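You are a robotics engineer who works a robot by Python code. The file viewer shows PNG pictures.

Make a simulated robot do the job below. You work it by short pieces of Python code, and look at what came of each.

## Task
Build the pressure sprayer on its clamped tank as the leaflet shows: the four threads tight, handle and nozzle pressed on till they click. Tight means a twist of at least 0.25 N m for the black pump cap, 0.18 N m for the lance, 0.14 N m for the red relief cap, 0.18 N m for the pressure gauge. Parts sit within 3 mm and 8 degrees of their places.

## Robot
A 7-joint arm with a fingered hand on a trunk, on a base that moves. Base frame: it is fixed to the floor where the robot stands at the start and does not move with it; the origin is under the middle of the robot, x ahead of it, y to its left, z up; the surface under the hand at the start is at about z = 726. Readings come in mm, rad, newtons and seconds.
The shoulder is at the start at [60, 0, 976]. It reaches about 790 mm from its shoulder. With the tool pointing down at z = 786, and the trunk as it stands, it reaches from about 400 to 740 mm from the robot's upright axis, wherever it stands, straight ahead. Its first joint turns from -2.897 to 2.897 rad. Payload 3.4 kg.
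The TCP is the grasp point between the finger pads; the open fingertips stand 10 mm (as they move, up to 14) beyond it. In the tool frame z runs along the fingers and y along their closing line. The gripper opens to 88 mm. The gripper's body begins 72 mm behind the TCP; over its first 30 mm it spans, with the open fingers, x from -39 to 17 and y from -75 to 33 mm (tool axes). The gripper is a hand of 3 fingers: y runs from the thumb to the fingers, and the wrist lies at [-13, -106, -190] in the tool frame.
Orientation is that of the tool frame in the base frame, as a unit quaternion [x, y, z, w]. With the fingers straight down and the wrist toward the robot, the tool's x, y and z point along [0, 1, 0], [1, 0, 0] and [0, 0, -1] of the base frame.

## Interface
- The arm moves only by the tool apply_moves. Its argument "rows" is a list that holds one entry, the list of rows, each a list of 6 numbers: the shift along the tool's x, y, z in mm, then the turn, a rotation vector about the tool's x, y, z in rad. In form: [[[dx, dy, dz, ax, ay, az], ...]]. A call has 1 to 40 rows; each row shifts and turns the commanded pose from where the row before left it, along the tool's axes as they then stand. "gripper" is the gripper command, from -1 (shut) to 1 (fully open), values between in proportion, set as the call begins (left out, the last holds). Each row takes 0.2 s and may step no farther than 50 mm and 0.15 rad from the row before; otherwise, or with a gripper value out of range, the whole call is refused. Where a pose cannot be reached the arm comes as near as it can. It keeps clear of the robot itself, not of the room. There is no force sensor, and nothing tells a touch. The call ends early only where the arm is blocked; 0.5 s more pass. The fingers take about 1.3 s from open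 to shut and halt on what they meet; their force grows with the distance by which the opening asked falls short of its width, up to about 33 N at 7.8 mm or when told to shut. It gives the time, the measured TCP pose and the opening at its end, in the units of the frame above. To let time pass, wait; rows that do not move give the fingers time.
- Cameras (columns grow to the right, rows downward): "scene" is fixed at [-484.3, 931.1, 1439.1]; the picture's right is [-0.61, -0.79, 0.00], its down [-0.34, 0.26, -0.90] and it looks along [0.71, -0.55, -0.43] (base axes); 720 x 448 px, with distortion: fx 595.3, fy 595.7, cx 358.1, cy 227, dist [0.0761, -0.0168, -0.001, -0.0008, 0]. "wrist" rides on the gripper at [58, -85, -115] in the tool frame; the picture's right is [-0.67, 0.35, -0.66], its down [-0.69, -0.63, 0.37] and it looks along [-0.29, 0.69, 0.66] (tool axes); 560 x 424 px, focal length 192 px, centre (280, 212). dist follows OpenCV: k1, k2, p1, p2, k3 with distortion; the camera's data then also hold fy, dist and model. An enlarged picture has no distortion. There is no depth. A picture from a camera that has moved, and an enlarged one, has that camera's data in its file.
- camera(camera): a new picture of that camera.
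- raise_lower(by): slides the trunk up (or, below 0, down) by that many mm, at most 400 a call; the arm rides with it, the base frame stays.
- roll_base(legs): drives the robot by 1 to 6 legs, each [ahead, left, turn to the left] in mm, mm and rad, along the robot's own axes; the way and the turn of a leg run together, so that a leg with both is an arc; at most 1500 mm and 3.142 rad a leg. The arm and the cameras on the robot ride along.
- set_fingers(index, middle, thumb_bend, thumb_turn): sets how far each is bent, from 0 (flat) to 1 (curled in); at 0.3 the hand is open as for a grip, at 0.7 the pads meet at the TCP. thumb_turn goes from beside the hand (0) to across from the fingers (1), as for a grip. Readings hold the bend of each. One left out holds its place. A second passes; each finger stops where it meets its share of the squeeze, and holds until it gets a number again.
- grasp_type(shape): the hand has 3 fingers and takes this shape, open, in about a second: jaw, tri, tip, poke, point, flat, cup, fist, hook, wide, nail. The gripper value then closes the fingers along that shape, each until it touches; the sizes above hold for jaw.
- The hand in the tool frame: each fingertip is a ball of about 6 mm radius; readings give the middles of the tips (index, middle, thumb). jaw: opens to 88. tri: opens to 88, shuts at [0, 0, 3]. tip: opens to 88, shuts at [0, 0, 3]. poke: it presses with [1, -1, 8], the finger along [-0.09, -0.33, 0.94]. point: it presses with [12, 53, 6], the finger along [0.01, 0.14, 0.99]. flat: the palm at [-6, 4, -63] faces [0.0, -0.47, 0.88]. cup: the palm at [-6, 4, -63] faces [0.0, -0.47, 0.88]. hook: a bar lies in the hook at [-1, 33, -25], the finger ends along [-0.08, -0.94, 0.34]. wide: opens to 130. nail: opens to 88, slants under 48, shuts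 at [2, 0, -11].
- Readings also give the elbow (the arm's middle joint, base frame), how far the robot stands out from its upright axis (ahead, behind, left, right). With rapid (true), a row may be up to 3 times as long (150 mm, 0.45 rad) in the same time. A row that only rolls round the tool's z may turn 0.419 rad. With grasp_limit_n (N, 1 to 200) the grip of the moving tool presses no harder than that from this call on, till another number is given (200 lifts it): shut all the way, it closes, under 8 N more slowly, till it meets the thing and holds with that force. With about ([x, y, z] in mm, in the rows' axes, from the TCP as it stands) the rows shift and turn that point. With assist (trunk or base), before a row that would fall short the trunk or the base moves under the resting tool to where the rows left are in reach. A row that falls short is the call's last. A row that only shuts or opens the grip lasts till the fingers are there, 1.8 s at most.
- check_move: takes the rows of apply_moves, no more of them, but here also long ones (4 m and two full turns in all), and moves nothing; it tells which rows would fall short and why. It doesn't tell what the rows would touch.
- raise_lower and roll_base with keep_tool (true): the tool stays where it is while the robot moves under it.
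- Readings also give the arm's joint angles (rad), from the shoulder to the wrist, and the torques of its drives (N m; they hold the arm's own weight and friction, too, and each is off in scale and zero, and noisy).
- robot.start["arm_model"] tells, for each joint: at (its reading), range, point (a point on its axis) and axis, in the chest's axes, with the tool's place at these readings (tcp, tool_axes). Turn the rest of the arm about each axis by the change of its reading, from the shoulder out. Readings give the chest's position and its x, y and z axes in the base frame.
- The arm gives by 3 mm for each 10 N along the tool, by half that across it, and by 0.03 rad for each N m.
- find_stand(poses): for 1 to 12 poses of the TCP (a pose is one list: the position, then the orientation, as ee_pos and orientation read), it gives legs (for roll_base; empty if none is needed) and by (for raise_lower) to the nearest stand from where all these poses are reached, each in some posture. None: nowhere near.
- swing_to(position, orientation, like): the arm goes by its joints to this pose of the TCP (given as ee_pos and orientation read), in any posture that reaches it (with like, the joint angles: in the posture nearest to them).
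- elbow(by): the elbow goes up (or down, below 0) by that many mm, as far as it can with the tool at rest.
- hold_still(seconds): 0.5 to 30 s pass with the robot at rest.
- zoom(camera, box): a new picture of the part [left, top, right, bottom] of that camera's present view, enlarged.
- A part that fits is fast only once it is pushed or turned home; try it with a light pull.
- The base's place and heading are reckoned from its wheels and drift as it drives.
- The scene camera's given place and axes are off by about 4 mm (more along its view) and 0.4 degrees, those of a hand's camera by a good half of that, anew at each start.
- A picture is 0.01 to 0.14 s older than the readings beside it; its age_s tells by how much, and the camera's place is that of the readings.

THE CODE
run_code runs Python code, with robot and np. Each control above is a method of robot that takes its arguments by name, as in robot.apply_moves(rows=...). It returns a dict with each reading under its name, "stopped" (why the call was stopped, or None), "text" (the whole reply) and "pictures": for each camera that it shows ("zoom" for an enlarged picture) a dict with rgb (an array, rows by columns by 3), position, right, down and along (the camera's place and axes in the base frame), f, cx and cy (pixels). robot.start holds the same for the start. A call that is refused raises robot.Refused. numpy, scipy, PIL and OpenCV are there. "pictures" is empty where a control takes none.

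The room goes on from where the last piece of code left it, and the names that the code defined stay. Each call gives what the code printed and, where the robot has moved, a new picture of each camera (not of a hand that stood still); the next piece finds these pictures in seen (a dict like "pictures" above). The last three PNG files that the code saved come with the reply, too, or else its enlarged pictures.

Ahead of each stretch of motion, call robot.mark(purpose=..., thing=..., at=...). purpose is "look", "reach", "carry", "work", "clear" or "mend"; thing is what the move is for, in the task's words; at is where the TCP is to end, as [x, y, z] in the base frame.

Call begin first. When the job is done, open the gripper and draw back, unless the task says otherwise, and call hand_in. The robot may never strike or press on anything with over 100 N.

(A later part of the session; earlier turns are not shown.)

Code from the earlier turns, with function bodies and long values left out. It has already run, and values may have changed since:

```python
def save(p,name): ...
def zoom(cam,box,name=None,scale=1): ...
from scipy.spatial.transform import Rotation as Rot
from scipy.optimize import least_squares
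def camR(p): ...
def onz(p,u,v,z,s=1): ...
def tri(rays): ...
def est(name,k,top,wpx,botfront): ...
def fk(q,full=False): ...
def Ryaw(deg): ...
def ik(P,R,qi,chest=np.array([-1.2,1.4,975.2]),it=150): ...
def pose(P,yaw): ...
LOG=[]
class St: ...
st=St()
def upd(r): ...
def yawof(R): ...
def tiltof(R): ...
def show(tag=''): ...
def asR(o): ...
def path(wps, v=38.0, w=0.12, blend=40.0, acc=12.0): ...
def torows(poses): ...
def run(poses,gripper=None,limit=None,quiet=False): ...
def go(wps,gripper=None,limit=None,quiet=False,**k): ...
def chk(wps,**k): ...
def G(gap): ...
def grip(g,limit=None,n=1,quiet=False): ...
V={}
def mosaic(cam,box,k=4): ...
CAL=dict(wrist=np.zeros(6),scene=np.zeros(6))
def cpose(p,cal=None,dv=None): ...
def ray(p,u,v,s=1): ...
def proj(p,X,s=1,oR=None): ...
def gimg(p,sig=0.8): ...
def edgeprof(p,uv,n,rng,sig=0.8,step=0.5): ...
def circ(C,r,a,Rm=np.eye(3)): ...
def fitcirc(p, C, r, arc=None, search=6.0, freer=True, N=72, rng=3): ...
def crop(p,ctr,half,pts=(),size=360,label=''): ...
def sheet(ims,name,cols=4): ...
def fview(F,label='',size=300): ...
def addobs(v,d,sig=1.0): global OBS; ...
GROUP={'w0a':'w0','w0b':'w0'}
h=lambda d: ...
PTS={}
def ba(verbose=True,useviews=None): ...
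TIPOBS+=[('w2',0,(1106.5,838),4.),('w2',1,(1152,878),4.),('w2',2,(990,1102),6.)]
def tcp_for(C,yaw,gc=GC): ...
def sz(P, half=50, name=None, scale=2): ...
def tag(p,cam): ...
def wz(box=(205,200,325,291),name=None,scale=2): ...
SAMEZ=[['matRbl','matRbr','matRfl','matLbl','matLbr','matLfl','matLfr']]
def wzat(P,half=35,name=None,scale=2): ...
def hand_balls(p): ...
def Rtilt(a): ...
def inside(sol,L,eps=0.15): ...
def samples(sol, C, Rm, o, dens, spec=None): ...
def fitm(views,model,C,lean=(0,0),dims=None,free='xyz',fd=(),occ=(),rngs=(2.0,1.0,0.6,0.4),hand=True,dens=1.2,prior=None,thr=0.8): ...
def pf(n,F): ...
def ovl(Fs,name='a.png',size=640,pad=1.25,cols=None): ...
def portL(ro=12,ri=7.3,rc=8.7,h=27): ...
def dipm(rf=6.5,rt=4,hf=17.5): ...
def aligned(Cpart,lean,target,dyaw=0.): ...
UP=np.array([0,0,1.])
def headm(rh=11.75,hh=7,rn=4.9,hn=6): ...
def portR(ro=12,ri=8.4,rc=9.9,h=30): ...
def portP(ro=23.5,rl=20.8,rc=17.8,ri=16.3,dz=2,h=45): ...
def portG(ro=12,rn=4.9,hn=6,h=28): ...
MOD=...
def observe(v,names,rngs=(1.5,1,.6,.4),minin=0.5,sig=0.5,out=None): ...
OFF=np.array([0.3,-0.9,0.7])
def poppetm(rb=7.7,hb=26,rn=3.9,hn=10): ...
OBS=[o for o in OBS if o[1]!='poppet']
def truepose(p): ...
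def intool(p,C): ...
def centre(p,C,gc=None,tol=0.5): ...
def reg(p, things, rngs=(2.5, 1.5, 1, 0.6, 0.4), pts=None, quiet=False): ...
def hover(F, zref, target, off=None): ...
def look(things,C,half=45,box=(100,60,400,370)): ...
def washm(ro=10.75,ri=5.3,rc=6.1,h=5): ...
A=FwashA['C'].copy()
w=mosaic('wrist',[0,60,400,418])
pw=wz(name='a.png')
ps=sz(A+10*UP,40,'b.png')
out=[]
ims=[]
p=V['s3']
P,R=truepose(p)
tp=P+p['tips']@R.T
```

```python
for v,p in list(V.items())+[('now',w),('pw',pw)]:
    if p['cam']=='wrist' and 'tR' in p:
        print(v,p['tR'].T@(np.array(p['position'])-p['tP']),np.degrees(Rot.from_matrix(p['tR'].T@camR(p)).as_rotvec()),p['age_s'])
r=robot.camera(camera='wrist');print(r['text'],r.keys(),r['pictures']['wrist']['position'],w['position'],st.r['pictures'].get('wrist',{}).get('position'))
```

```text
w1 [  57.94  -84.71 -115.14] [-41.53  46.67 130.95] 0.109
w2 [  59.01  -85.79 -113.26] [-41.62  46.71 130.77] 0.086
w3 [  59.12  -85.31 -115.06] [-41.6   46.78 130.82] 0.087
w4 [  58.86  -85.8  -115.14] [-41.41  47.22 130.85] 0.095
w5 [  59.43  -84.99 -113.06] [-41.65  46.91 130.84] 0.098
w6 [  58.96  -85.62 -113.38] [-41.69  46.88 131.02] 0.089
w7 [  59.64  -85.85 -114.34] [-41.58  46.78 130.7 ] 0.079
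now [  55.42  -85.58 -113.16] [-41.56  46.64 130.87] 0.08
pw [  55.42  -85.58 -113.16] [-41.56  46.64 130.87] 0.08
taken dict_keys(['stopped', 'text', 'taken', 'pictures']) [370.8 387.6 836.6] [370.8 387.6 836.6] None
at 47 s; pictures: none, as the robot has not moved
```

```python
wv=[p for p in V.values() if p['cam']=='wrist' and 'tR' in p]
RCT=Rot.from_matrix(np.array([p['tR'].T@camR(p) for p in wv])).mean().as_matrix();OFFC=np.array([58.3,-85.3,-114.7])
def retag(p):
    if p['cam']=='wrist':
        if 'eP' not in p: p['eP']=p['tP'].copy()
        p['tR']=camR(p)@RCT.T;p['tP']=np.array(p['position'])-p['tR']@OFFC
    return p
for p in V.values(): retag(p)
_tag=tag;_mosaic=mosaic
def tag(p,cam): return retag(_tag(p,cam))
def mosaic(cam,box,k=4): return retag(_mosaic(cam,box,k))
GROUP.update(s2='w2',s3='w3');V['s2']['tP']=V['w2']['tP'];V['s2']['tR']=V['w2']['tR']
DV0={}
import inspect
def ba(verbose=True,useviews=None):
    obs=[o for o in OBS if useviews is None or o[0] in useviews]
    names=sorted({o[1] for o in obs if sum(1 for x in obs if x[1]==o[1])>=2});obs=[o for o in obs if o[1] in names]
    grp=lambda v:GROUP.get(v,v)
    vs=sorted({grp(o[0]) for o in obs if V[o[0]]['cam']=='wrist'}|{grp(o[0]) for o in TIPOBS})
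    X0=[PTS[n] if n in PTS else tri([ray(V[o[0]],*o[2]) for o in obs if o[1]==n])[0] for n in names]
    x0=np.r_[CAL['wrist'],CAL['scene'],np.zeros(6*len(vs)),np.ravel(X0)]
    sc=np.r_[[2]*3,[.004]*3,[4,4,6],[.007]*3,np.concatenate([[1.5,1.5,.8,.0015,.0015,.004] if v=='w0' else [.6,.6,.6,.0015,.0015,.0015] for v in vs])]
    mu=np.r_[np.zeros(12),np.concatenate([np.r_[0.6*(V[v if v in V else 'w0a']['eP']-V[v if v in V else 'w0a']['tP']),0,0,0] for v in vs])]
    def unpack(x): return dict(wrist=x[:6],scene=x[6:12]),{v:x[12+6*i:18+6*i] for i,v in enumerate(vs)},dict(zip(names,x[12+6*len(vs):].reshape(-1,3)))
    def f(x):
        cal,dv,X=unpack(x);oR={v:cpose(V[v],cal,dv.get(grp(v),np.zeros(6))) for v in {o[0] for o in obs}|{o[0] for o in TIPOBS}}
        r=[(proj(V[v],X[n],oR=oR[v])-uv)/s for v,n,uv,s in obs]
        for v,i,uv,s in TIPOBS:
            p=V[v];T=p['tP']+p['tR']@p['tips'][i]+dv[grp(v)][:3];r.append((proj(p,T,oR=oR[v])-uv)/s)
        for g in SAMEZ:
            z=np.array([X[n][2] for n in g if n in X])
            if len(z)>1: r.append((z-z.mean())/0.1)
        return np.r_[np.concatenate(r),(x[:len(sc)]-mu)/sc]
    s=least_squares(f,x0,loss='soft_l1',f_scale=2.,x_scale=np.r_[sc,np.ones(len(x0)-len(sc))]);cal,dv,X=unpack(s.x)
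    CAL.update(cal);PTS.update(X)
    for v in V:
        if grp(v) in dv and V[v]['cam']=='wrist': V[v]['dv']=dv[grp(v)]
    sd=np.sqrt(np.diag(np.linalg.inv(s.jac.T@s.jac)))
    if verbose:
        for c,k in (('wrist',0),('scene',6)): print(c,cal[c][:3],np.degrees(cal[c][3:]),'sd',sd[k:k+3],np.degrees(sd[k+3:k+6]))
        for v in vs:
            if v in V: P,R=truepose(V[v]);print('  view',v,dv[v][:3],np.degrees(dv[v][3:]),'true-ee',P-V[v]['eP'],'true-cmd',P-V[v]['cP'],np.degrees(Rot.from_matrix(R@V[v]['cR'].T).as_rotvec()))
        print('tips res',s.fun[2*len(obs):2*len(obs)+2*len(TIPOBS)])
V['w8']=retag(w);observe('w8',['green','washA','washB'])
ba()
print({n:PTS[n].round(1) for n in ['washA','matLfr','Pgauge','Plance','Ppump','Prelief']})
print(intool(V['w8'],PTS['washA']))
def reg(p,things,rngs=(2.5,1.5,1,.6,.4),pts=None,quiet=False):
    mu=np.r_[0.4*(p['eP']-p['tP'])+0.3*(p['cP']+OFF-p['tP']),0,0,0];p['dv']=mu.copy();H,W=p['rgb'].shape[:2]
    for it in range(2):
        obs=[(PTS[n],np.array(uv,float),1.0,n) for n,uv in (pts or {}).items()];txt=[]
        for n in things:
            uv=proj(p,PTS[n])
            if not(15<uv[0]<W-15 and 15<uv[1]<H-15): continue
            try: F=fitm([p],MOD[n],PTS[n],free='xy',rngs=rngs if it==0 else (1,.6,.4),prior=[3,3,3,1,1])
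            except Exception as e: continue
            txt.append('%s %.2f'%(n,F['inl'][0]))
            if F['inl'][0]>=0.45 and len(F['ov'][0][2])>20: obs.append((PTS[n],proj(p,F['C']),0.5*p['f']/768,n))
        sc=np.array([.7,.7,.7,.002,.002,.002])
        f=lambda dv:np.concatenate([(proj(p,X,oR=cpose(p,dv=dv))-uv)/s for X,uv,s,n in obs]+[(dv-mu)/sc])
        s=least_squares(f,p['dv'],loss='soft_l1',f_scale=2,x_scale=sc);p['dv']=s.x
    if not quiet: P,R=truepose(p);print('reg',txt,'res %.1f'%(np.abs(s.fun[:-6]).max() if obs else -1),'true-ee',P-p['eP'],'true-cmd',P-p['cP'],np.degrees(Rot.from_matrix(R@p['cR'].T).as_rotvec()))
    return s.x
```

```text
w8 ['green 0.61 0.0', 'washA 0.80 0.0', 'washB 0.86 0.1']
wrist [ 1.17 -0.47  2.33] [ 0.01  0.13 -0.08] sd [0.47 0.44 0.81] [0.08 0.07 0.06]
scene [ 7.07  0.4  -6.54] [0.21 0.06 0.19] sd [2.14 1.59 1.54] [0.06 0.08 0.05]
  view w1 [-0.33  0.42 -0.05] [-0.01  0.    0.03] true-ee [-0.1   0.    0.15] true-cmd [-0.1   0.    0.15] [ 0.01  0.15 -0.03]
  view w2 [ 0.44 -0.77  0.96] [-0.02 -0.04 -0.05] true-ee [-0.03 -0.07 -0.5 ] true-cmd [-0.23 -0.37  1.5 ] [-0.06  0.38  0.01]
  view w4 [ 1.12  0.73 -0.04] [-0.06  0.02  0.04] true-ee [0.22 1.36 0.51] true-cmd [ 0.72 -0.54  0.41] [ 0.02  0.14 -0.05]
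  view w5 [ 0.11 -0.93  0.75] [0.06 0.03 0.  ] true-ee [-0.49 -0.01 -0.79] true-cmd [ 0.37 -0.48  0.  ] [-0.01  0.04 -0.08]
  view w6 [0.34 0.31 0.92] [-0.07 -0.01  0.03] true-ee [-0.25  0.21 -0.34] true-cmd [-0.9   0.43  1.36] [-0.2   0.16 -0.07]
  view w7 [ 0.89 -0.12  0.08] [ 0.04 -0.04 -0.05] true-ee [-0.52  0.24 -0.26] true-cmd [-1.24 -0.2   1.84] [-0.09  0.17  0.06]
  view w8 [-1.33  0.63  0.99] [0.   0.01 0.  ] true-ee [ 0.74 -1.57 -0.75] true-cmd [-1.06 -0.11  1.55] [-0.19  0.33 -0.03]
tips res [-0.58  1.06  0.71 -0.77  0.3   0.32  0.13 -0.87  0.19 -0.71 -0.32  1.15]
{'washA': array([464.6, 422.7, 732.7]), 'matLfr': array([310.6, 270.8, 727. ]), 'Pgauge': array([373.1, 114.4, 909.6]), 'Plance': array([449.6,  47.1, 906.6]), 'Ppump': array([444.9, 119. , 926.6]), 'Prelief': array([440.3, 190.8, 911.6])}
[ -0.05  -1.85 -10.44]
at 47 s; pictures: none, as the robot has not moved
```

```python
MAT=727.8;OFFL=np.array([-1.05,0,1.55]);OFFT=np.array([0.5,-0.5,0.2]);OFF=OFFL
run([(st.cP+st.cR@np.array([-0.8,-0.4,1.0]),st.cR)],quiet=True)
grip(-1,limit=5)
pw0=wz();ps0=sz(A+10*UP,40)
robot.mark(purpose='carry',thing='black seal for the gauge port',at=[373,114,900])
run([(st.cP+k*8*UP,st.cR) for k in (1,2)])
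pw=wz();ps=sz(A+10*UP,40)
def two(pw,ps,name): sheet([crop(pw,(300,230),190,(),700),crop(ps,(360,225),190,(),700)],name)
two(pw0,ps0,'a.png');two(pw,ps,'b.png')
```

```text
t=49.4 P [466.3 423.1 721.8] yaw 55.0 lean [0.25 0.04] | cmd-P [ 0.73  0.46 -2.1 ] rot [ 0.04 -0.25  0.02] | gap 16.0 stopped None
    q [-0.69  0.84  0.19  1.6  -0.29  0.08  0.09] tq [-0.17, -7.0, 0.64, -3.55, -0.01, -0.37, 0.04] chest [57.8, 0.9, 975.4] tips [[2.2, 13.0, -9.8], [-7.1, -3.3, -45.1], [2.0, -16.1, -11.0]]
 t=50.4 P [466.5 423.6 736.4] yaw 55.0 lean [0.25 0.04] | cmd-P [ 0.53 -0.04 -0.7 ] rot [ 0.04 -0.25  0.02] | gap 16.1 stopped None
    q [-0.68  0.81  0.2   1.61 -0.29  0.1   0.09] tq [0.55, -8.17, 0.92, -4.56, -0.01, -0.5, 0.04] chest [57.9, 1.0, 975.4] tips [[2.2, 13.0, -9.8], [-7.1, -2.8, -46.8], [2.0, -16.1, -11.0]]
at 50 s; pictures: scene, wrist, a.png, b.png
```

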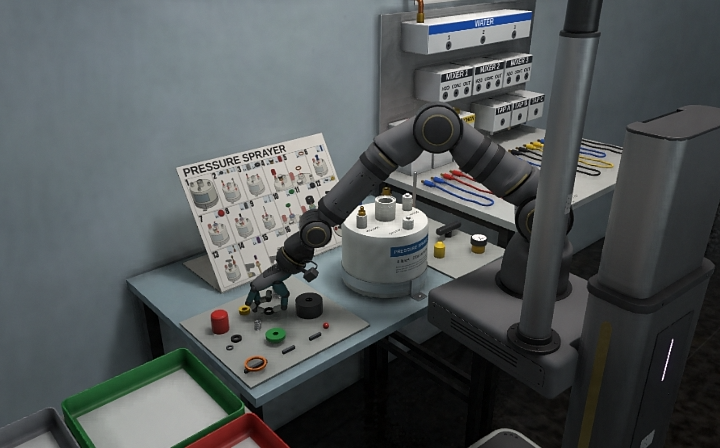

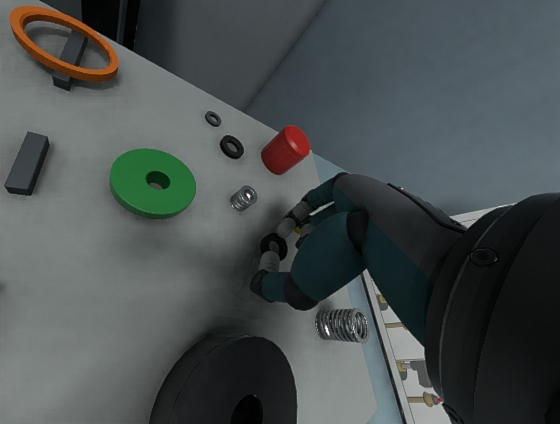

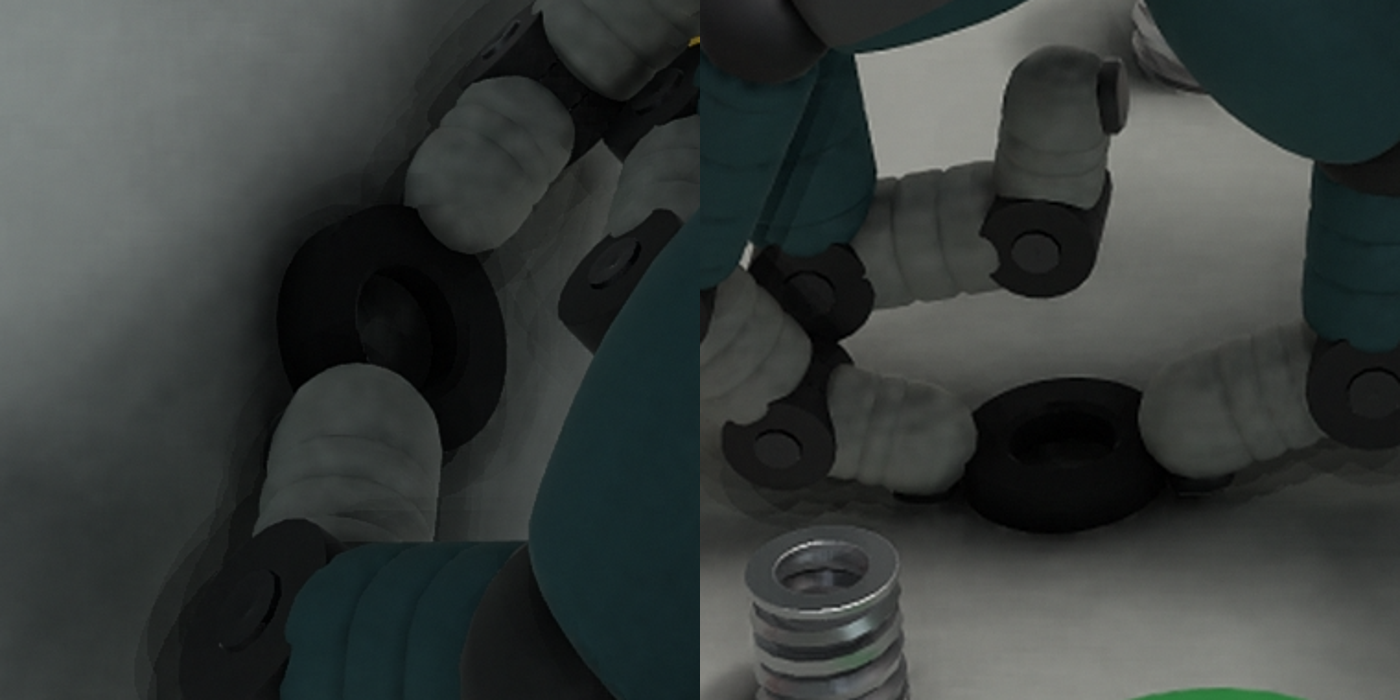

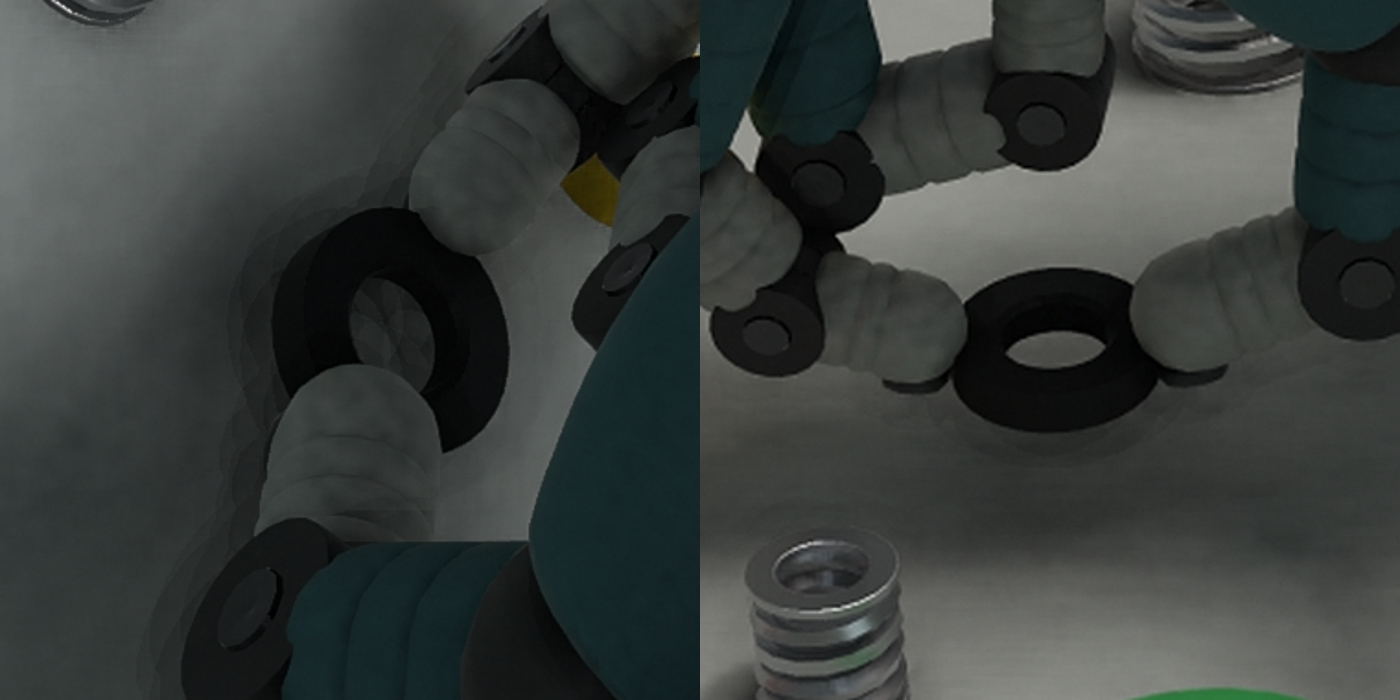

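```python
w=mosaic('wrist',[0,60,400,418]);reg(w,['green','washB','cap','ring']);pw['dv']=w['dv']
def tipmask(p):
    p['tips']=p['tips'].copy();return p
_hb=hand_balls
def hand_balls(p):
    t=p['tips']
    if t[1][2]>-20: return _hb(p)
    B=[]
    for s in np.linspace(0,1,5):
        B.append(np.r_[t[0]+[0,14*s,-3*s],5.9]);B.append(np.r_[t[2]+[0,-17*s,-4*s],7]);B.append(np.r_[t[2]+[0,-17,-5-45*s],9.5])
    B=np.array(B);B[:,:3]=p['tP']+B[:,:3]@p['tR'].T;return B
P,R=truepose(pw)
for l0 in (0,-8):
    F=fitm([pw,ps],MOD['washA'],P+R@[0.8,-1.5,-9.7],lean=np.array([0.82,-0.57])*l0,free='xyzab',rngs=(1.5,1,.6,.4),thr=0.4);pf('washer',F);print(intool(pw,F['C']),R.T@F['R'][:,2])
ovl([F],pad=1.6)
```

```text
reg ['green 0.57', 'washB 0.90', 'cap 0.74'] res 0.4 true-ee [-0.68 -0.01 -0.64] true-cmd [-1.21  0.03  0.06] [-0.19  0.25  0.01]
washer C [463.61 422.54 746.01] lean [-4.78  1.  ] {} inl [0.88, 0.75]
[  1.22  -2.17 -10.24] [ 0.08 -0.04 -1.  ]
washer C [463.62 422.54 746.  ] lean [-4.8   0.96] {} inl [0.88, 0.74]
[  1.22  -2.17 -10.23] [ 0.08 -0.04 -1.  ]
at 50 s; pictures: a.png
```

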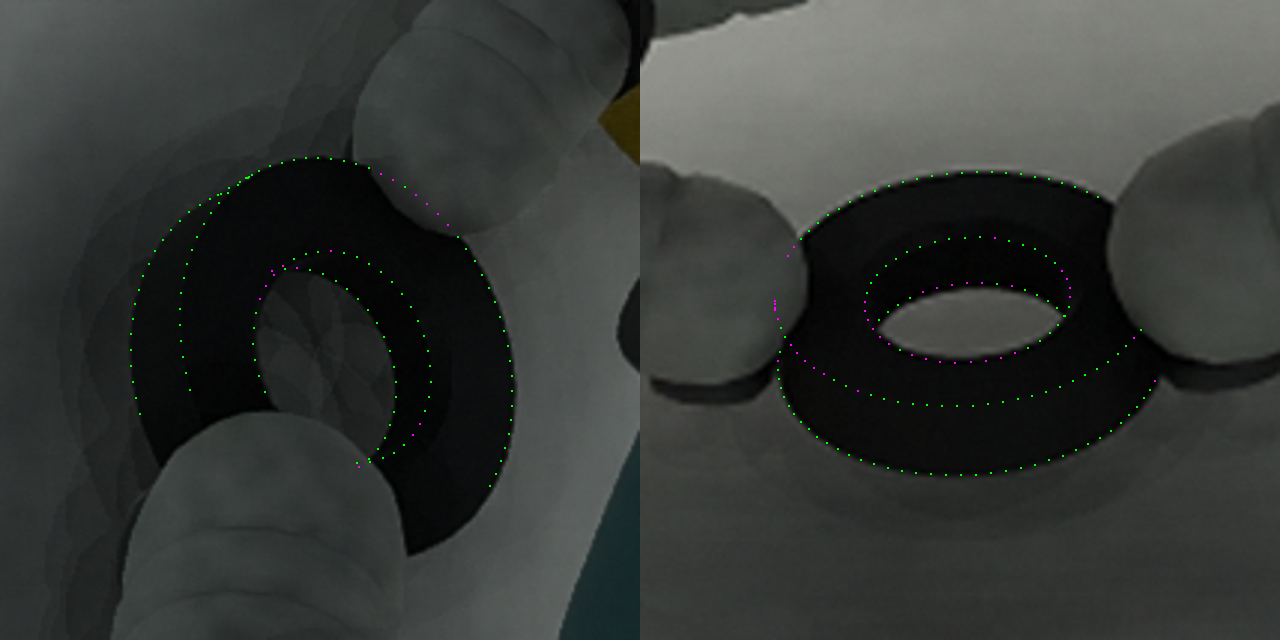

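```python
def inhand(model,cin,ain,things,half=40,box=(0,60,400,418),free='xyzab',thr=0.4,rngs=(1.5,1,.6,.4),occ=(),prior=None,name='held'):
    global w,pw,ps
    w=mosaic('wrist',box);reg(w,things);P,R=truepose(w);C=P+R@np.asarray(cin,float);a=R@np.asarray(ain,float)
    pw=wz();pw['dv']=w['dv'];ps=sz(C,half)
    F=fitm([pw,ps],model,C,lean=np.degrees(a[:2]),free=free,rngs=rngs,thr=thr,occ=occ,prior=prior);F['cin']=intool(pw,F['C']);F['ain']=R.T@F['R'][:,2];pf(name,F);print('   in tool',F['cin'],np.degrees(F['ain'][:2]));return F
cin=intool(pw,F['C']);ain=R.T@F['R'][:,2];print(np.degrees(ain[:2]))
go([(st.cP+[0,-3,32],st.cR,8)])
F=inhand(MOD['washA'],cin,ain,['green','washB','cap','ring']);ovl([F],pad=1.6)
```

```text
[ 4.57 -2.27]
 t=51.8 P [465.9 421.3 769.1] yaw 55.0 lean [0.25 0.04] | cmd-P [ 1.13 -0.74 -1.4 ] rot [ 0.04 -0.25  0.02] | gap 16.1 stopped None
    q [-0.64  0.72  0.25  1.64 -0.28  0.17  0.07] tq [0.5, -7.82, 1.23, -4.49, 0.04, -0.54, -0.02] chest [57.9, 1.0, 975.4] tips [[2.2, 13.0, -9.8], [-7.1, -2.8, -46.8], [2.0, -16.1, -11.0]]
reg ['green 0.56', 'washB 0.95', 'cap 0.58', 'ring 0.72'] res 1.2 true-ee [ 0.36 -0.62 -0.87] true-cmd [-0.77  0.12  0.53] [-0.13  0.3   0.06]
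held C [463.84 419.5  778.6 ] lean [-5.92  1.51] {} inl [0.88, 0.84]
   in tool [  1.33  -2.4  -10.35] [ 5.88 -2.42]
at 52 s; pictures: scene, wrist, a.png
```

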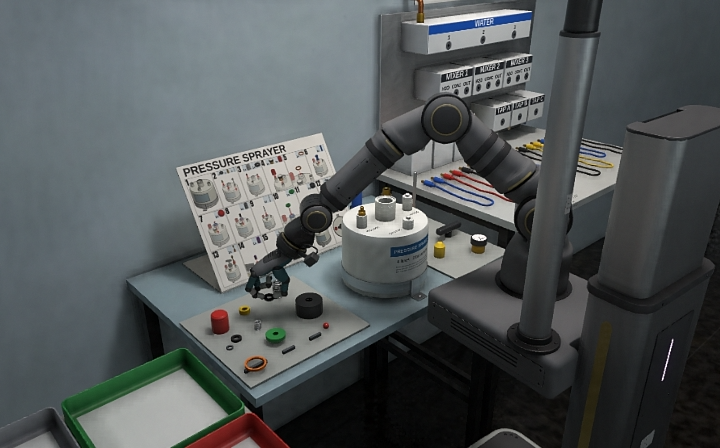

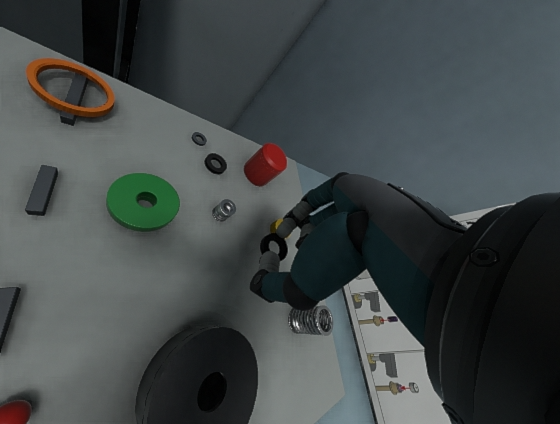

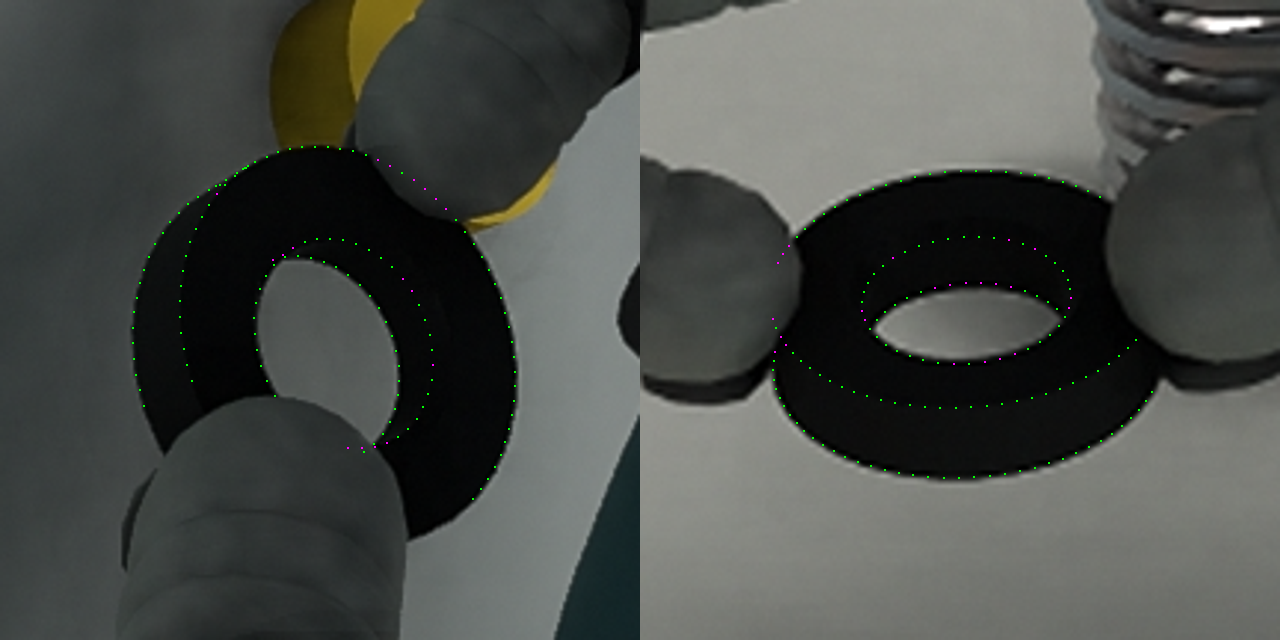

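```python
def place_pose(cin,ain,target,yaw,off):
    # commanded pose so that the held point cin is at target and the held axis ain is upright
    R0_=Ryaw(yaw);a=R0_@np.asarray(ain,float);a/=np.linalg.norm(a);ax=np.cross(a,UP);Q=Rot.from_rotvec(ax/max(1e-9,np.linalg.norm(ax))*np.arccos(a@UP)).as_matrix()
    R=Q@R0_;return np.asarray(target,float)-R@np.asarray(cin,float)-off,R
def axis_in(ax,ay): a=np.radians([ax,ay]);return np.array([a[0],a[1],-np.sqrt(1-a@a)])
PG=PTS['Pgauge'];cin=F['cin'];ain=axis_in(8.5,-2.4)
P1,R1=place_pose(cin,ain,PG+(4.8+3.5)*UP,68,OFFT);print(P1)
wp=[((440,370,880),58),((395,255,950),63),(P1+[2,15,35],R1),(P1,R1,12)]
chk(wp,blend=[50,50,22])
OFF=OFFT
go(wp,blend=[50,50,22],acc=10)
TK=['Ppump','Prelief','Plance','green','ring','yellow','cap','washB']
F=inhand(MOD['washA'],cin,ain,['Ppump','green','ring','yellow','cap','washB'],box=(0,10,400,418))
FG=fitm([pw,ps],MOD['Pgauge'],PG,occ=[(F['sol'],F['C'],F['lean'])],rngs=(1,.6,.4));pf('port',FG);print(PG)
ovl([F,FG],pad=1.3)
```

```text
[373.12 116.84 907.22]
17 every row is in reach
fingertips at the last pose, as now bent (base frame): [[378.0, 129.0, 918.0], [386.0, 110.0, 954.0], [367.0, 102.0, 920.0]]
 t=56.2 P [373.3 116.2 909.2] yaw 67.9 lean [ 9.03 -0.85] | cmd-P [-0.18  0.64 -1.98] rot [ 0.16 -0.26  0.31] | gap 14.8 stopped None
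    q [ 0.4  -0.24  0.4   2.36  0.83  1.06 -1.58] tq [0.26, -1.31, -0.7, -4.96, 0.27, 0.04, 0.01] chest [58.7, 0.1, 975.7] tips [[2.6, 13.2, -10.5], [-6.7, -1.9, -48.0], [1.9, -15.1, -12.1]]
reg ['Ppump 0.39', 'green 0.79', 'ring 0.46', 'yellow 0.74', 'cap 0.67', 'washB 0.78'] res 0.6 true-ee [ 0.05  0.74 -0.36] true-cmd [0.23 0.1  1.62] [-0.13  0.14 -0.13]
held C [372.62 114.37 918.54] lean [-7.9   0.66] {} inl [0.62, 0.42]
   in tool [ 1.15 -3.09 -9.51] [15.95 -4.87]
port C [373.45 114.25 909.61] lean [0. 0.] {} inl [0.68, 0.81]
[373.09 114.43 909.64]
at 56 s; pictures: scene, wrist, a.png
```

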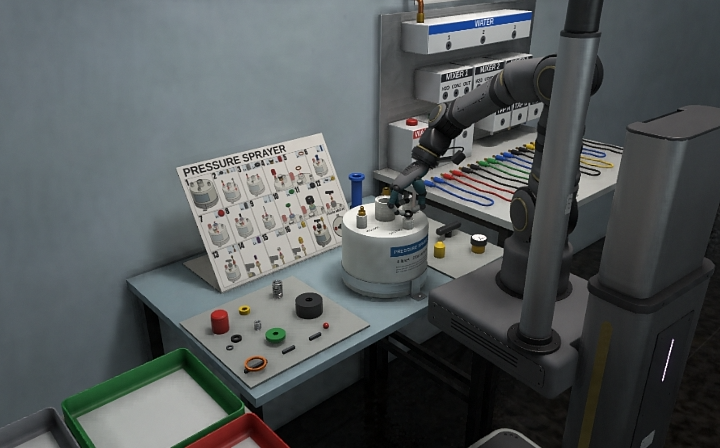

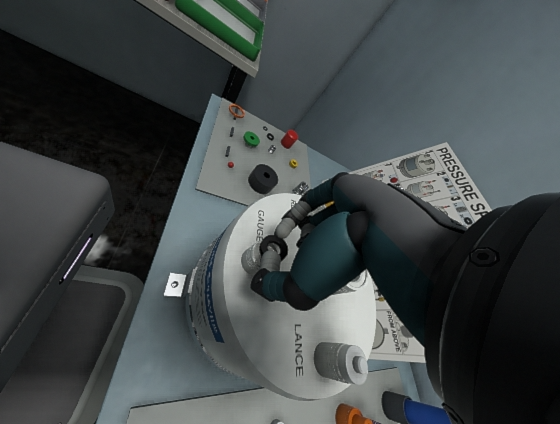

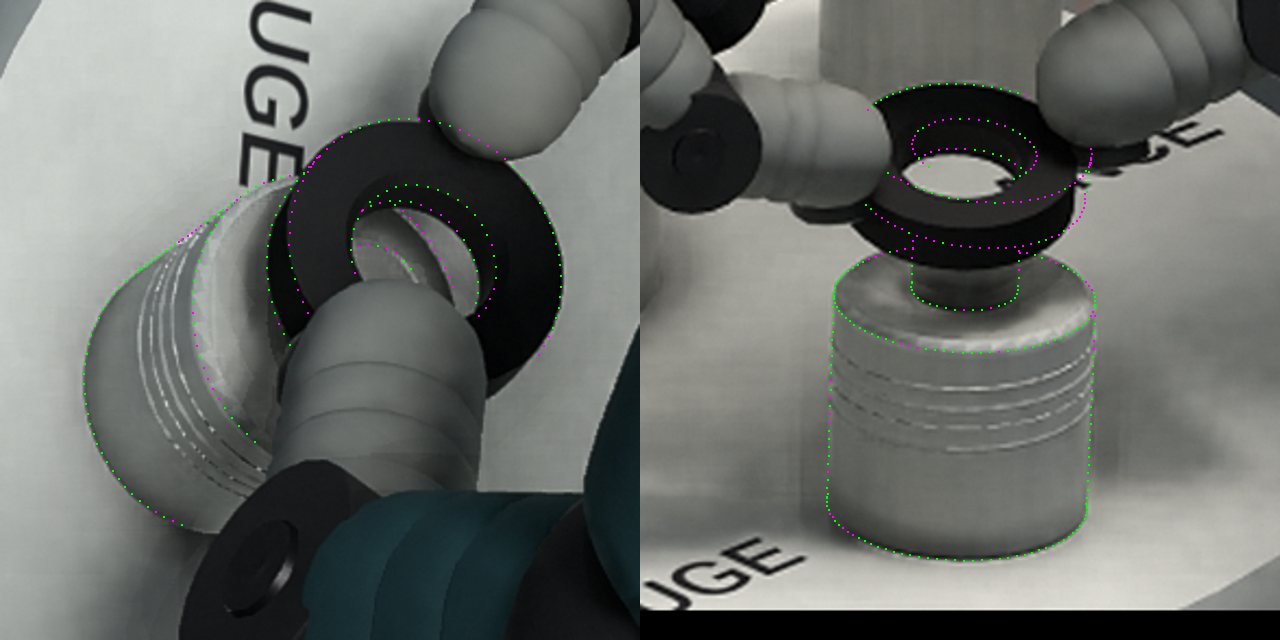

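```python
def bestfit(views,model,C,leans,dCs=((0,0,0),),**k):
    Fs=[fitm(views,model,np.array(C)+d,lean=l,free='xyzab',**k) for l in leans for d in dCs]
    Fs.sort(key=lambda F:-sum(F['inl']));return Fs[0]
F=bestfit([pw,ps],MOD['washA'],F['C'],[(-12,3),(-16,4),(-20,5),(-15,0)],[(0,0,0),(-.8,0.4,-.8)],rngs=(1.5,1,.6,.4),thr=0.4);pf('washer',F)
print(intool(pw,F['C']),np.degrees((truepose(pw)[1].T@F['R'][:,2])[:2]),'bottom',F['C']-4.8*F['R'][:,2])
ovl([F,FG],pad=1.3)
```

```text
washer C [373.23 115.58 917.32] lean [-10.72   8.58] {} inl [0.76, 0.78]
[ 0.87 -1.69 -8.38] [21.24  1.42] bottom [374.12 114.87 912.66]
at 56 s; pictures: a.png
```

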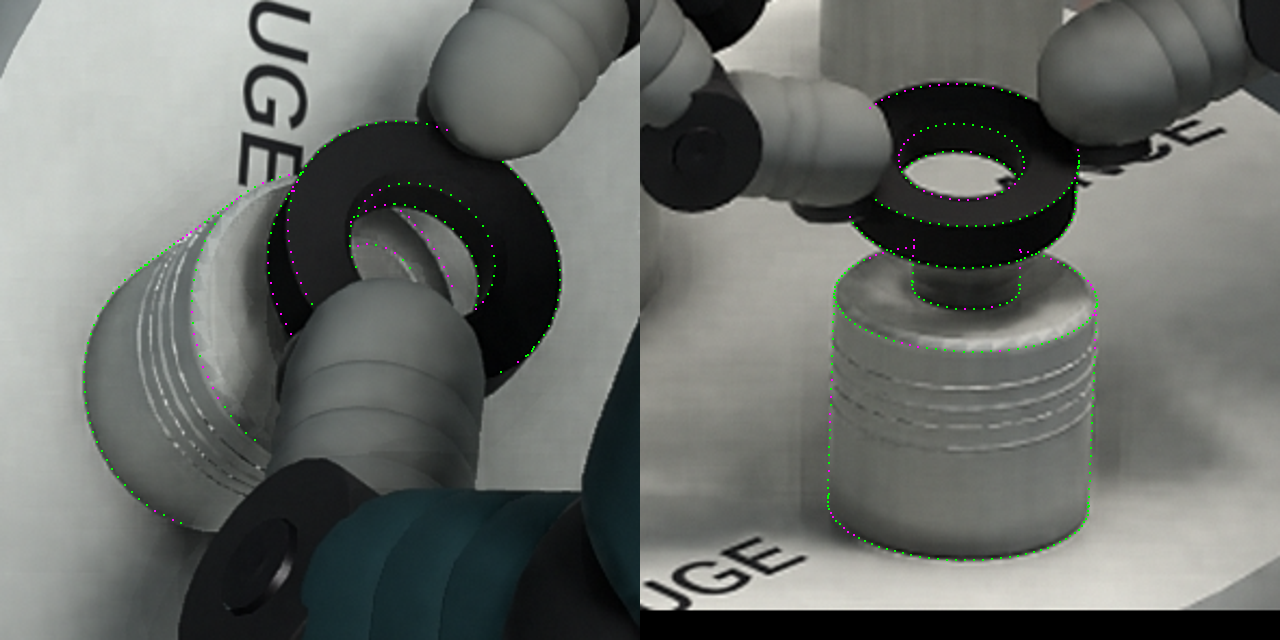

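```python
d=np.array([-0.4,-0.8,0])
run([(st.cP+d-2.5*UP,st.cR),(st.cP+d-6*UP,st.cR),(st.cP+d-8.5*UP,st.cR)])
pw=wz();ps=sz(PG,40);two(pw,ps,'a.png')
```

```text
t=57.2 P [373.2 116.5 900.8] yaw 67.9 lean [ 9.03 -0.85] | cmd-P [-0.48 -0.46 -2.08] rot [ 0.16 -0.26  0.31] | gap 14.9 stopped None
    q [ 0.4  -0.23  0.4   2.38  0.84  1.03 -1.6 ] tq [0.09, -1.1, -0.46, -3.23, 0.04, 0.05, -0.03] chest [58.6, 0.0, 975.7] tips [[2.6, 13.2, -10.5], [-6.7, -1.9, -48.0], [1.9, -15.1, -12.1]]
at 57 s; pictures: scene, wrist, a.png
```

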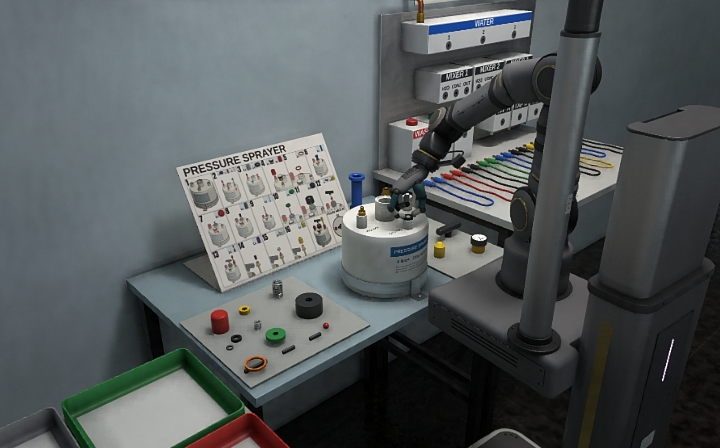

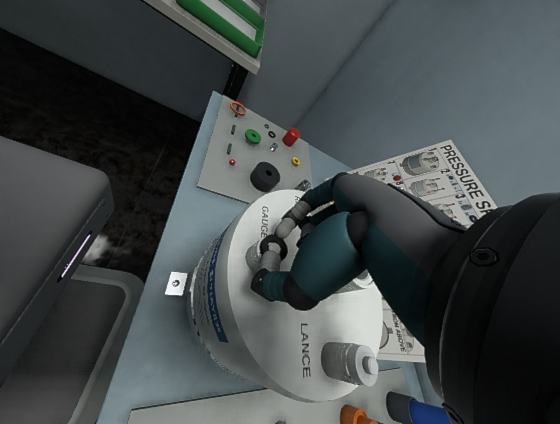

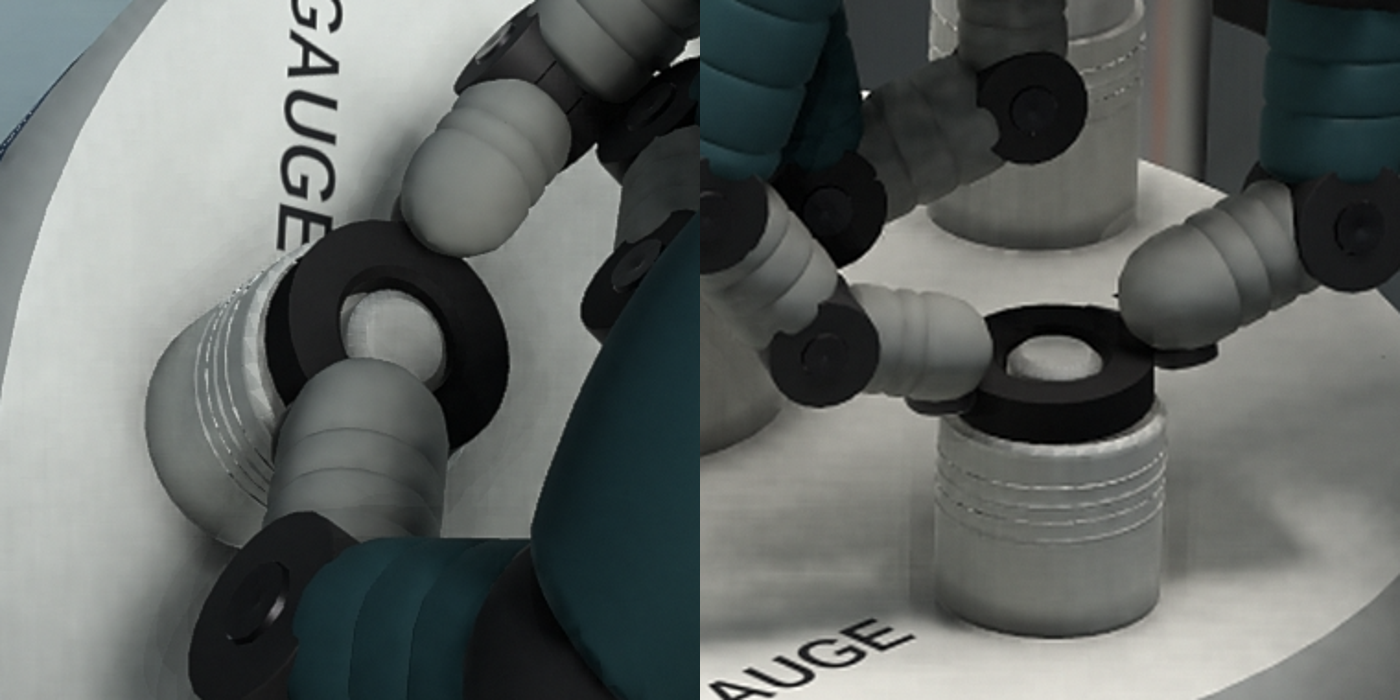

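```python
robot.mark(purpose='clear',thing='black seal for the gauge port',at=(st.cP+40*UP).tolist())
grip(G(32),quiet=True)
ps=sz(PG,40,'a.png')
B=PTS['washB'];NC=np.array([2.0,-1.3,-5.5])
T=np.array([B[0],B[1],MAT+2.5])-Ryaw(70)@NC-OFFL;print(T)
robot.mark(purpose='reach',thing='black seal for the lance port',at=(T-3.5*UP).tolist())
OFF=OFFL
go([(st.cP+[0,3,42],st.cR,22),((390,260,945),70),((425,470,850),70),(T+45*UP,70),(T,70,14)],blend=[22,60,50,25])
V['w9']=w=mosaic('wrist',[0,60,400,418]);reg(w,['green','ring','washB','yellow']);print(intool(w,B))
pw=wz();pw['dv']=w['dv'];ps=sz(B+10*UP,55,'b.png')
```

```text
[439.57 514.36 723.25]
 t=63.2 P [441.8 514.5 723.9] yaw 70.0 lean [0.25 0.07] | cmd-P [-2.23 -0.14 -0.65] rot [ 0.07 -0.25  0.04] | gap 31.6 stopped None
    q [-0.72  1.07  0.37  1.2  -0.26  0.3  -0.19] tq [0.23, -9.01, 1.59, -4.62, 0.05, -0.72, 0.05] chest [58.9, 1.7, 976.4] tips [[0.7, 21.8, -11.2], [-7.2, -2.7, -40.2], [1.1, -21.9, -12.1]]
reg ['green 0.78', 'ring 0.80', 'washB 0.78', 'yellow 1.00'] res 1.5 true-ee [-1.76  0.4  -0.33] true-cmd [0.48 0.53 0.32] [-0.1   0.25 -0.04]
[ 3.28 -2.35 -9.09]
at 63 s; pictures: scene, wrist, a.png, b.png
```

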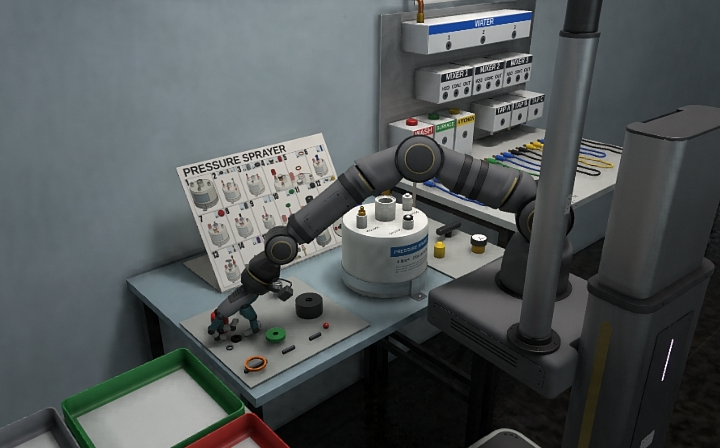

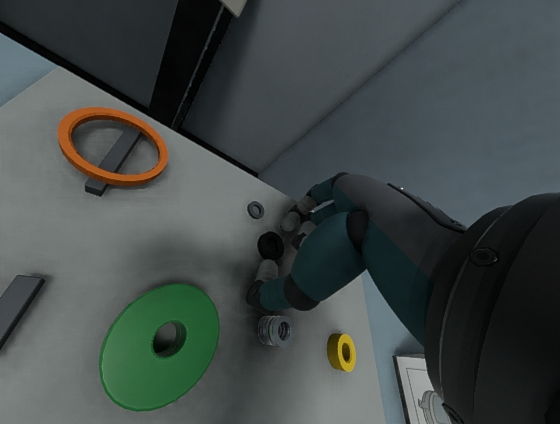

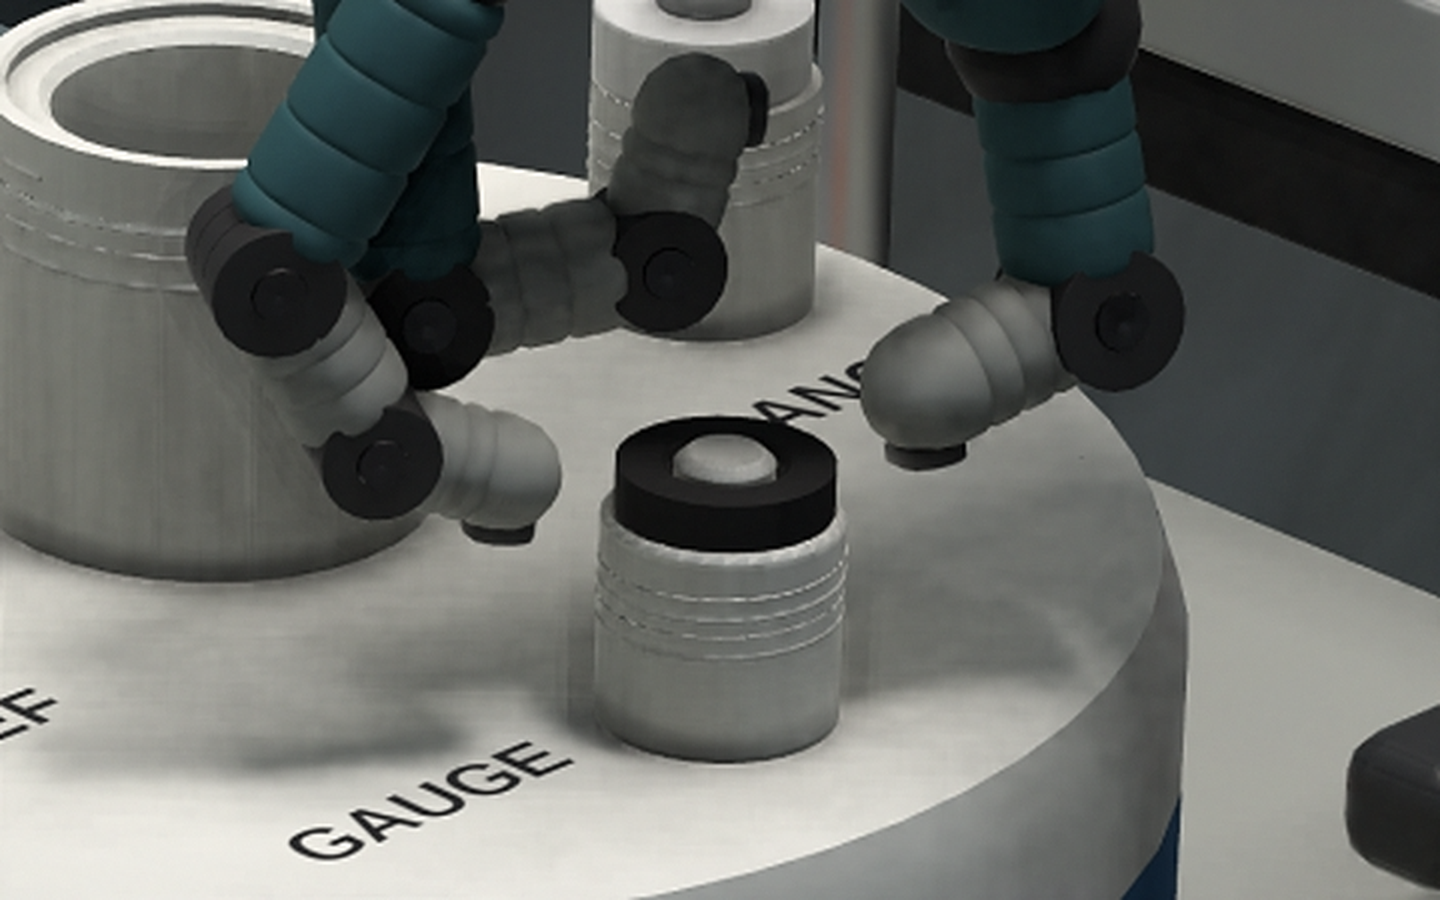

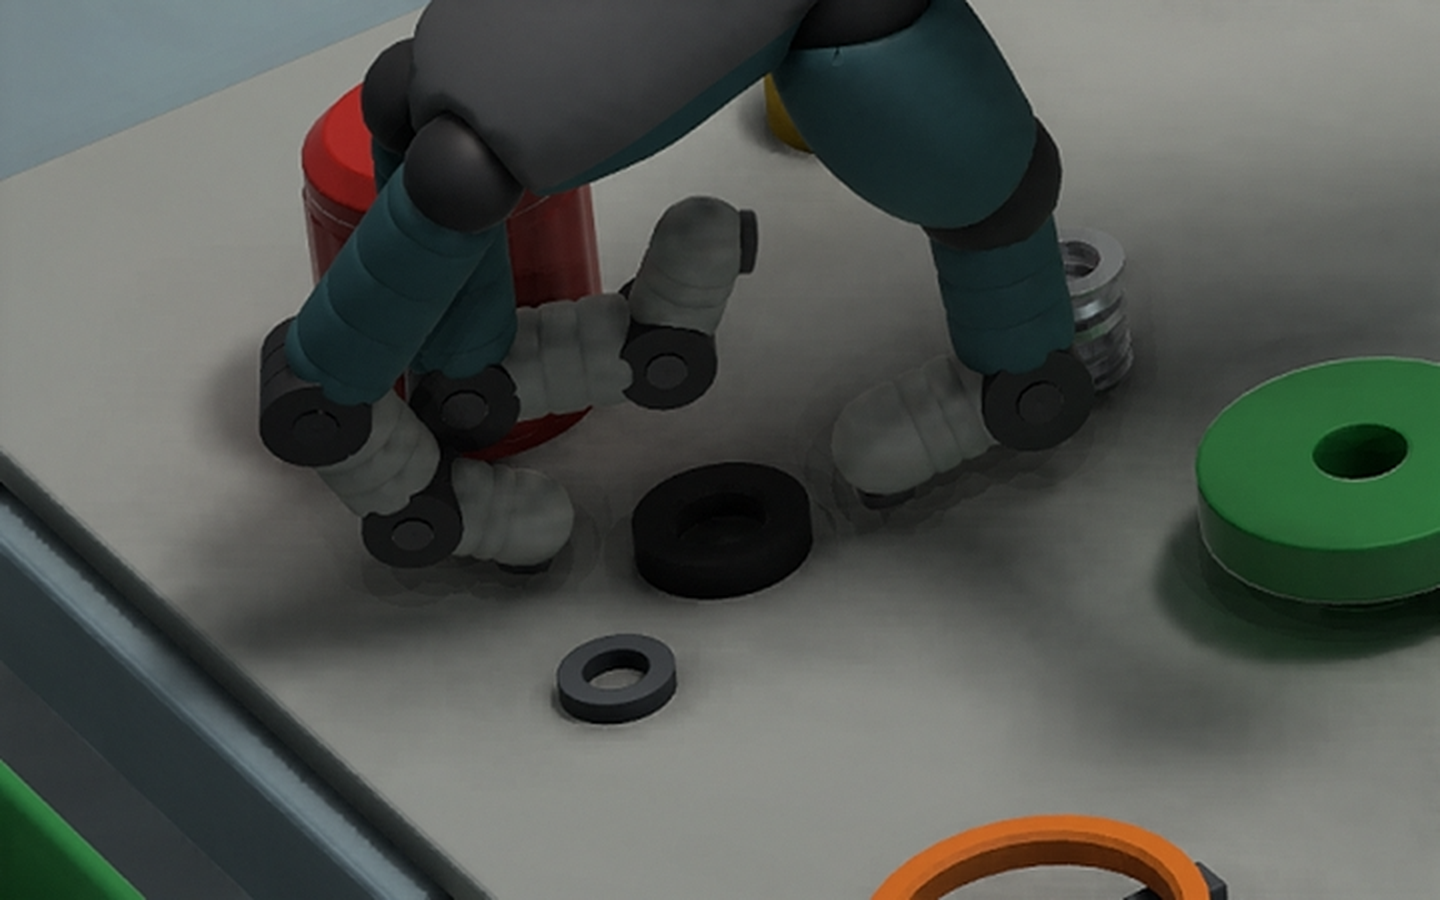

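```python
observe('w9',['green','ring','washB','yellow']);ba(False);B=PTS['washB'];print(intool(V['w9'],B),truepose(V['w9'])[0])
P,R=truepose(V['w9']);Rn=st.cR@Rot.from_rotvec([-np.radians(2),0,0]).as_matrix()
Rt=Rn@st.cR.T@R
Pn=np.array([B[0],B[1],B[2]-4.9-1.7])-Rt@NC-(P-st.cP);print(Pn-st.cP)
run([(np.r_[Pn[:2],st.cP[2]-0.5],Rn),(Pn,Rn)],quiet=True)
grip(-1,limit=4)
pw0=wz();ps0=sz(B+10*UP,40)
robot.mark(purpose='carry',thing='black seal for the lance port',at=[449,47,910])
run([(st.cP+k*8*UP,st.cR) for k in (1,2,3)])
F=inhand(MOD['washA'],[2,-1.5,-10.5],axis_in(0,0),['green','ring','yellow']);ovl([F],pad=1.6)
```

```text
w9 ['green 0.78 0.0', 'ring 0.79 0.0', 'washB 0.78 0.2', 'yellow 1.00 0.0']
[ 3.3  -2.08 -8.95] [440.37 514.78 723.43]
[-1.41 -0.1  -3.1 ]
 t=64.9 P [439.8 515.4 722.6] yaw 70.0 lean [-0.54 -1.76] | cmd-P [-1.64 -1.14 -2.45] rot [ 0.11 -0.14  0.03] | gap 17.3 stopped None
    q [-0.71  1.06  0.37  1.25 -0.26  0.23 -0.19] tq [0.2, -7.7, 1.36, -3.61, 0.0, 0.07, 0.01] chest [58.8, 1.6, 976.4] tips [[1.8, 12.7, -9.7], [-7.2, -2.7, -40.2], [0.9, -16.7, -12.0]]
 t=66.2 P [438.2 514.9 744.8] yaw 70.0 lean [-0.52 -1.65] | cmd-P [-0.04 -0.64 -0.65] rot [ 0.23 -0.16  0.03] | gap 15.7 stopped None
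    q [-0.7   1.    0.38  1.27 -0.26  0.27 -0.19] tq [0.21, -8.79, 1.94, -5.06, 0.05, -0.62, 0.01] chest [58.9, 1.7, 976.4] tips [[1.8, 12.7, -9.7], [-7.0, -2.8, -46.6], [1.5, -15.4, -12.6]]
reg ['green 0.80', 'ring 0.81', 'yellow 0.99'] res 0.2 true-ee [ 0.44 -0.46 -0.46] true-cmd [0.48 0.18 0.19] [-0.2   0.06 -0.09]
held C [435.84 513.24 754.16] lean [-0.72  2.57] {} inl [0.9, 0.76]
   in tool [ 2.21 -1.79 -9.88] [1.55 3.96]
at 66 s; pictures: scene, wrist, a.png
```

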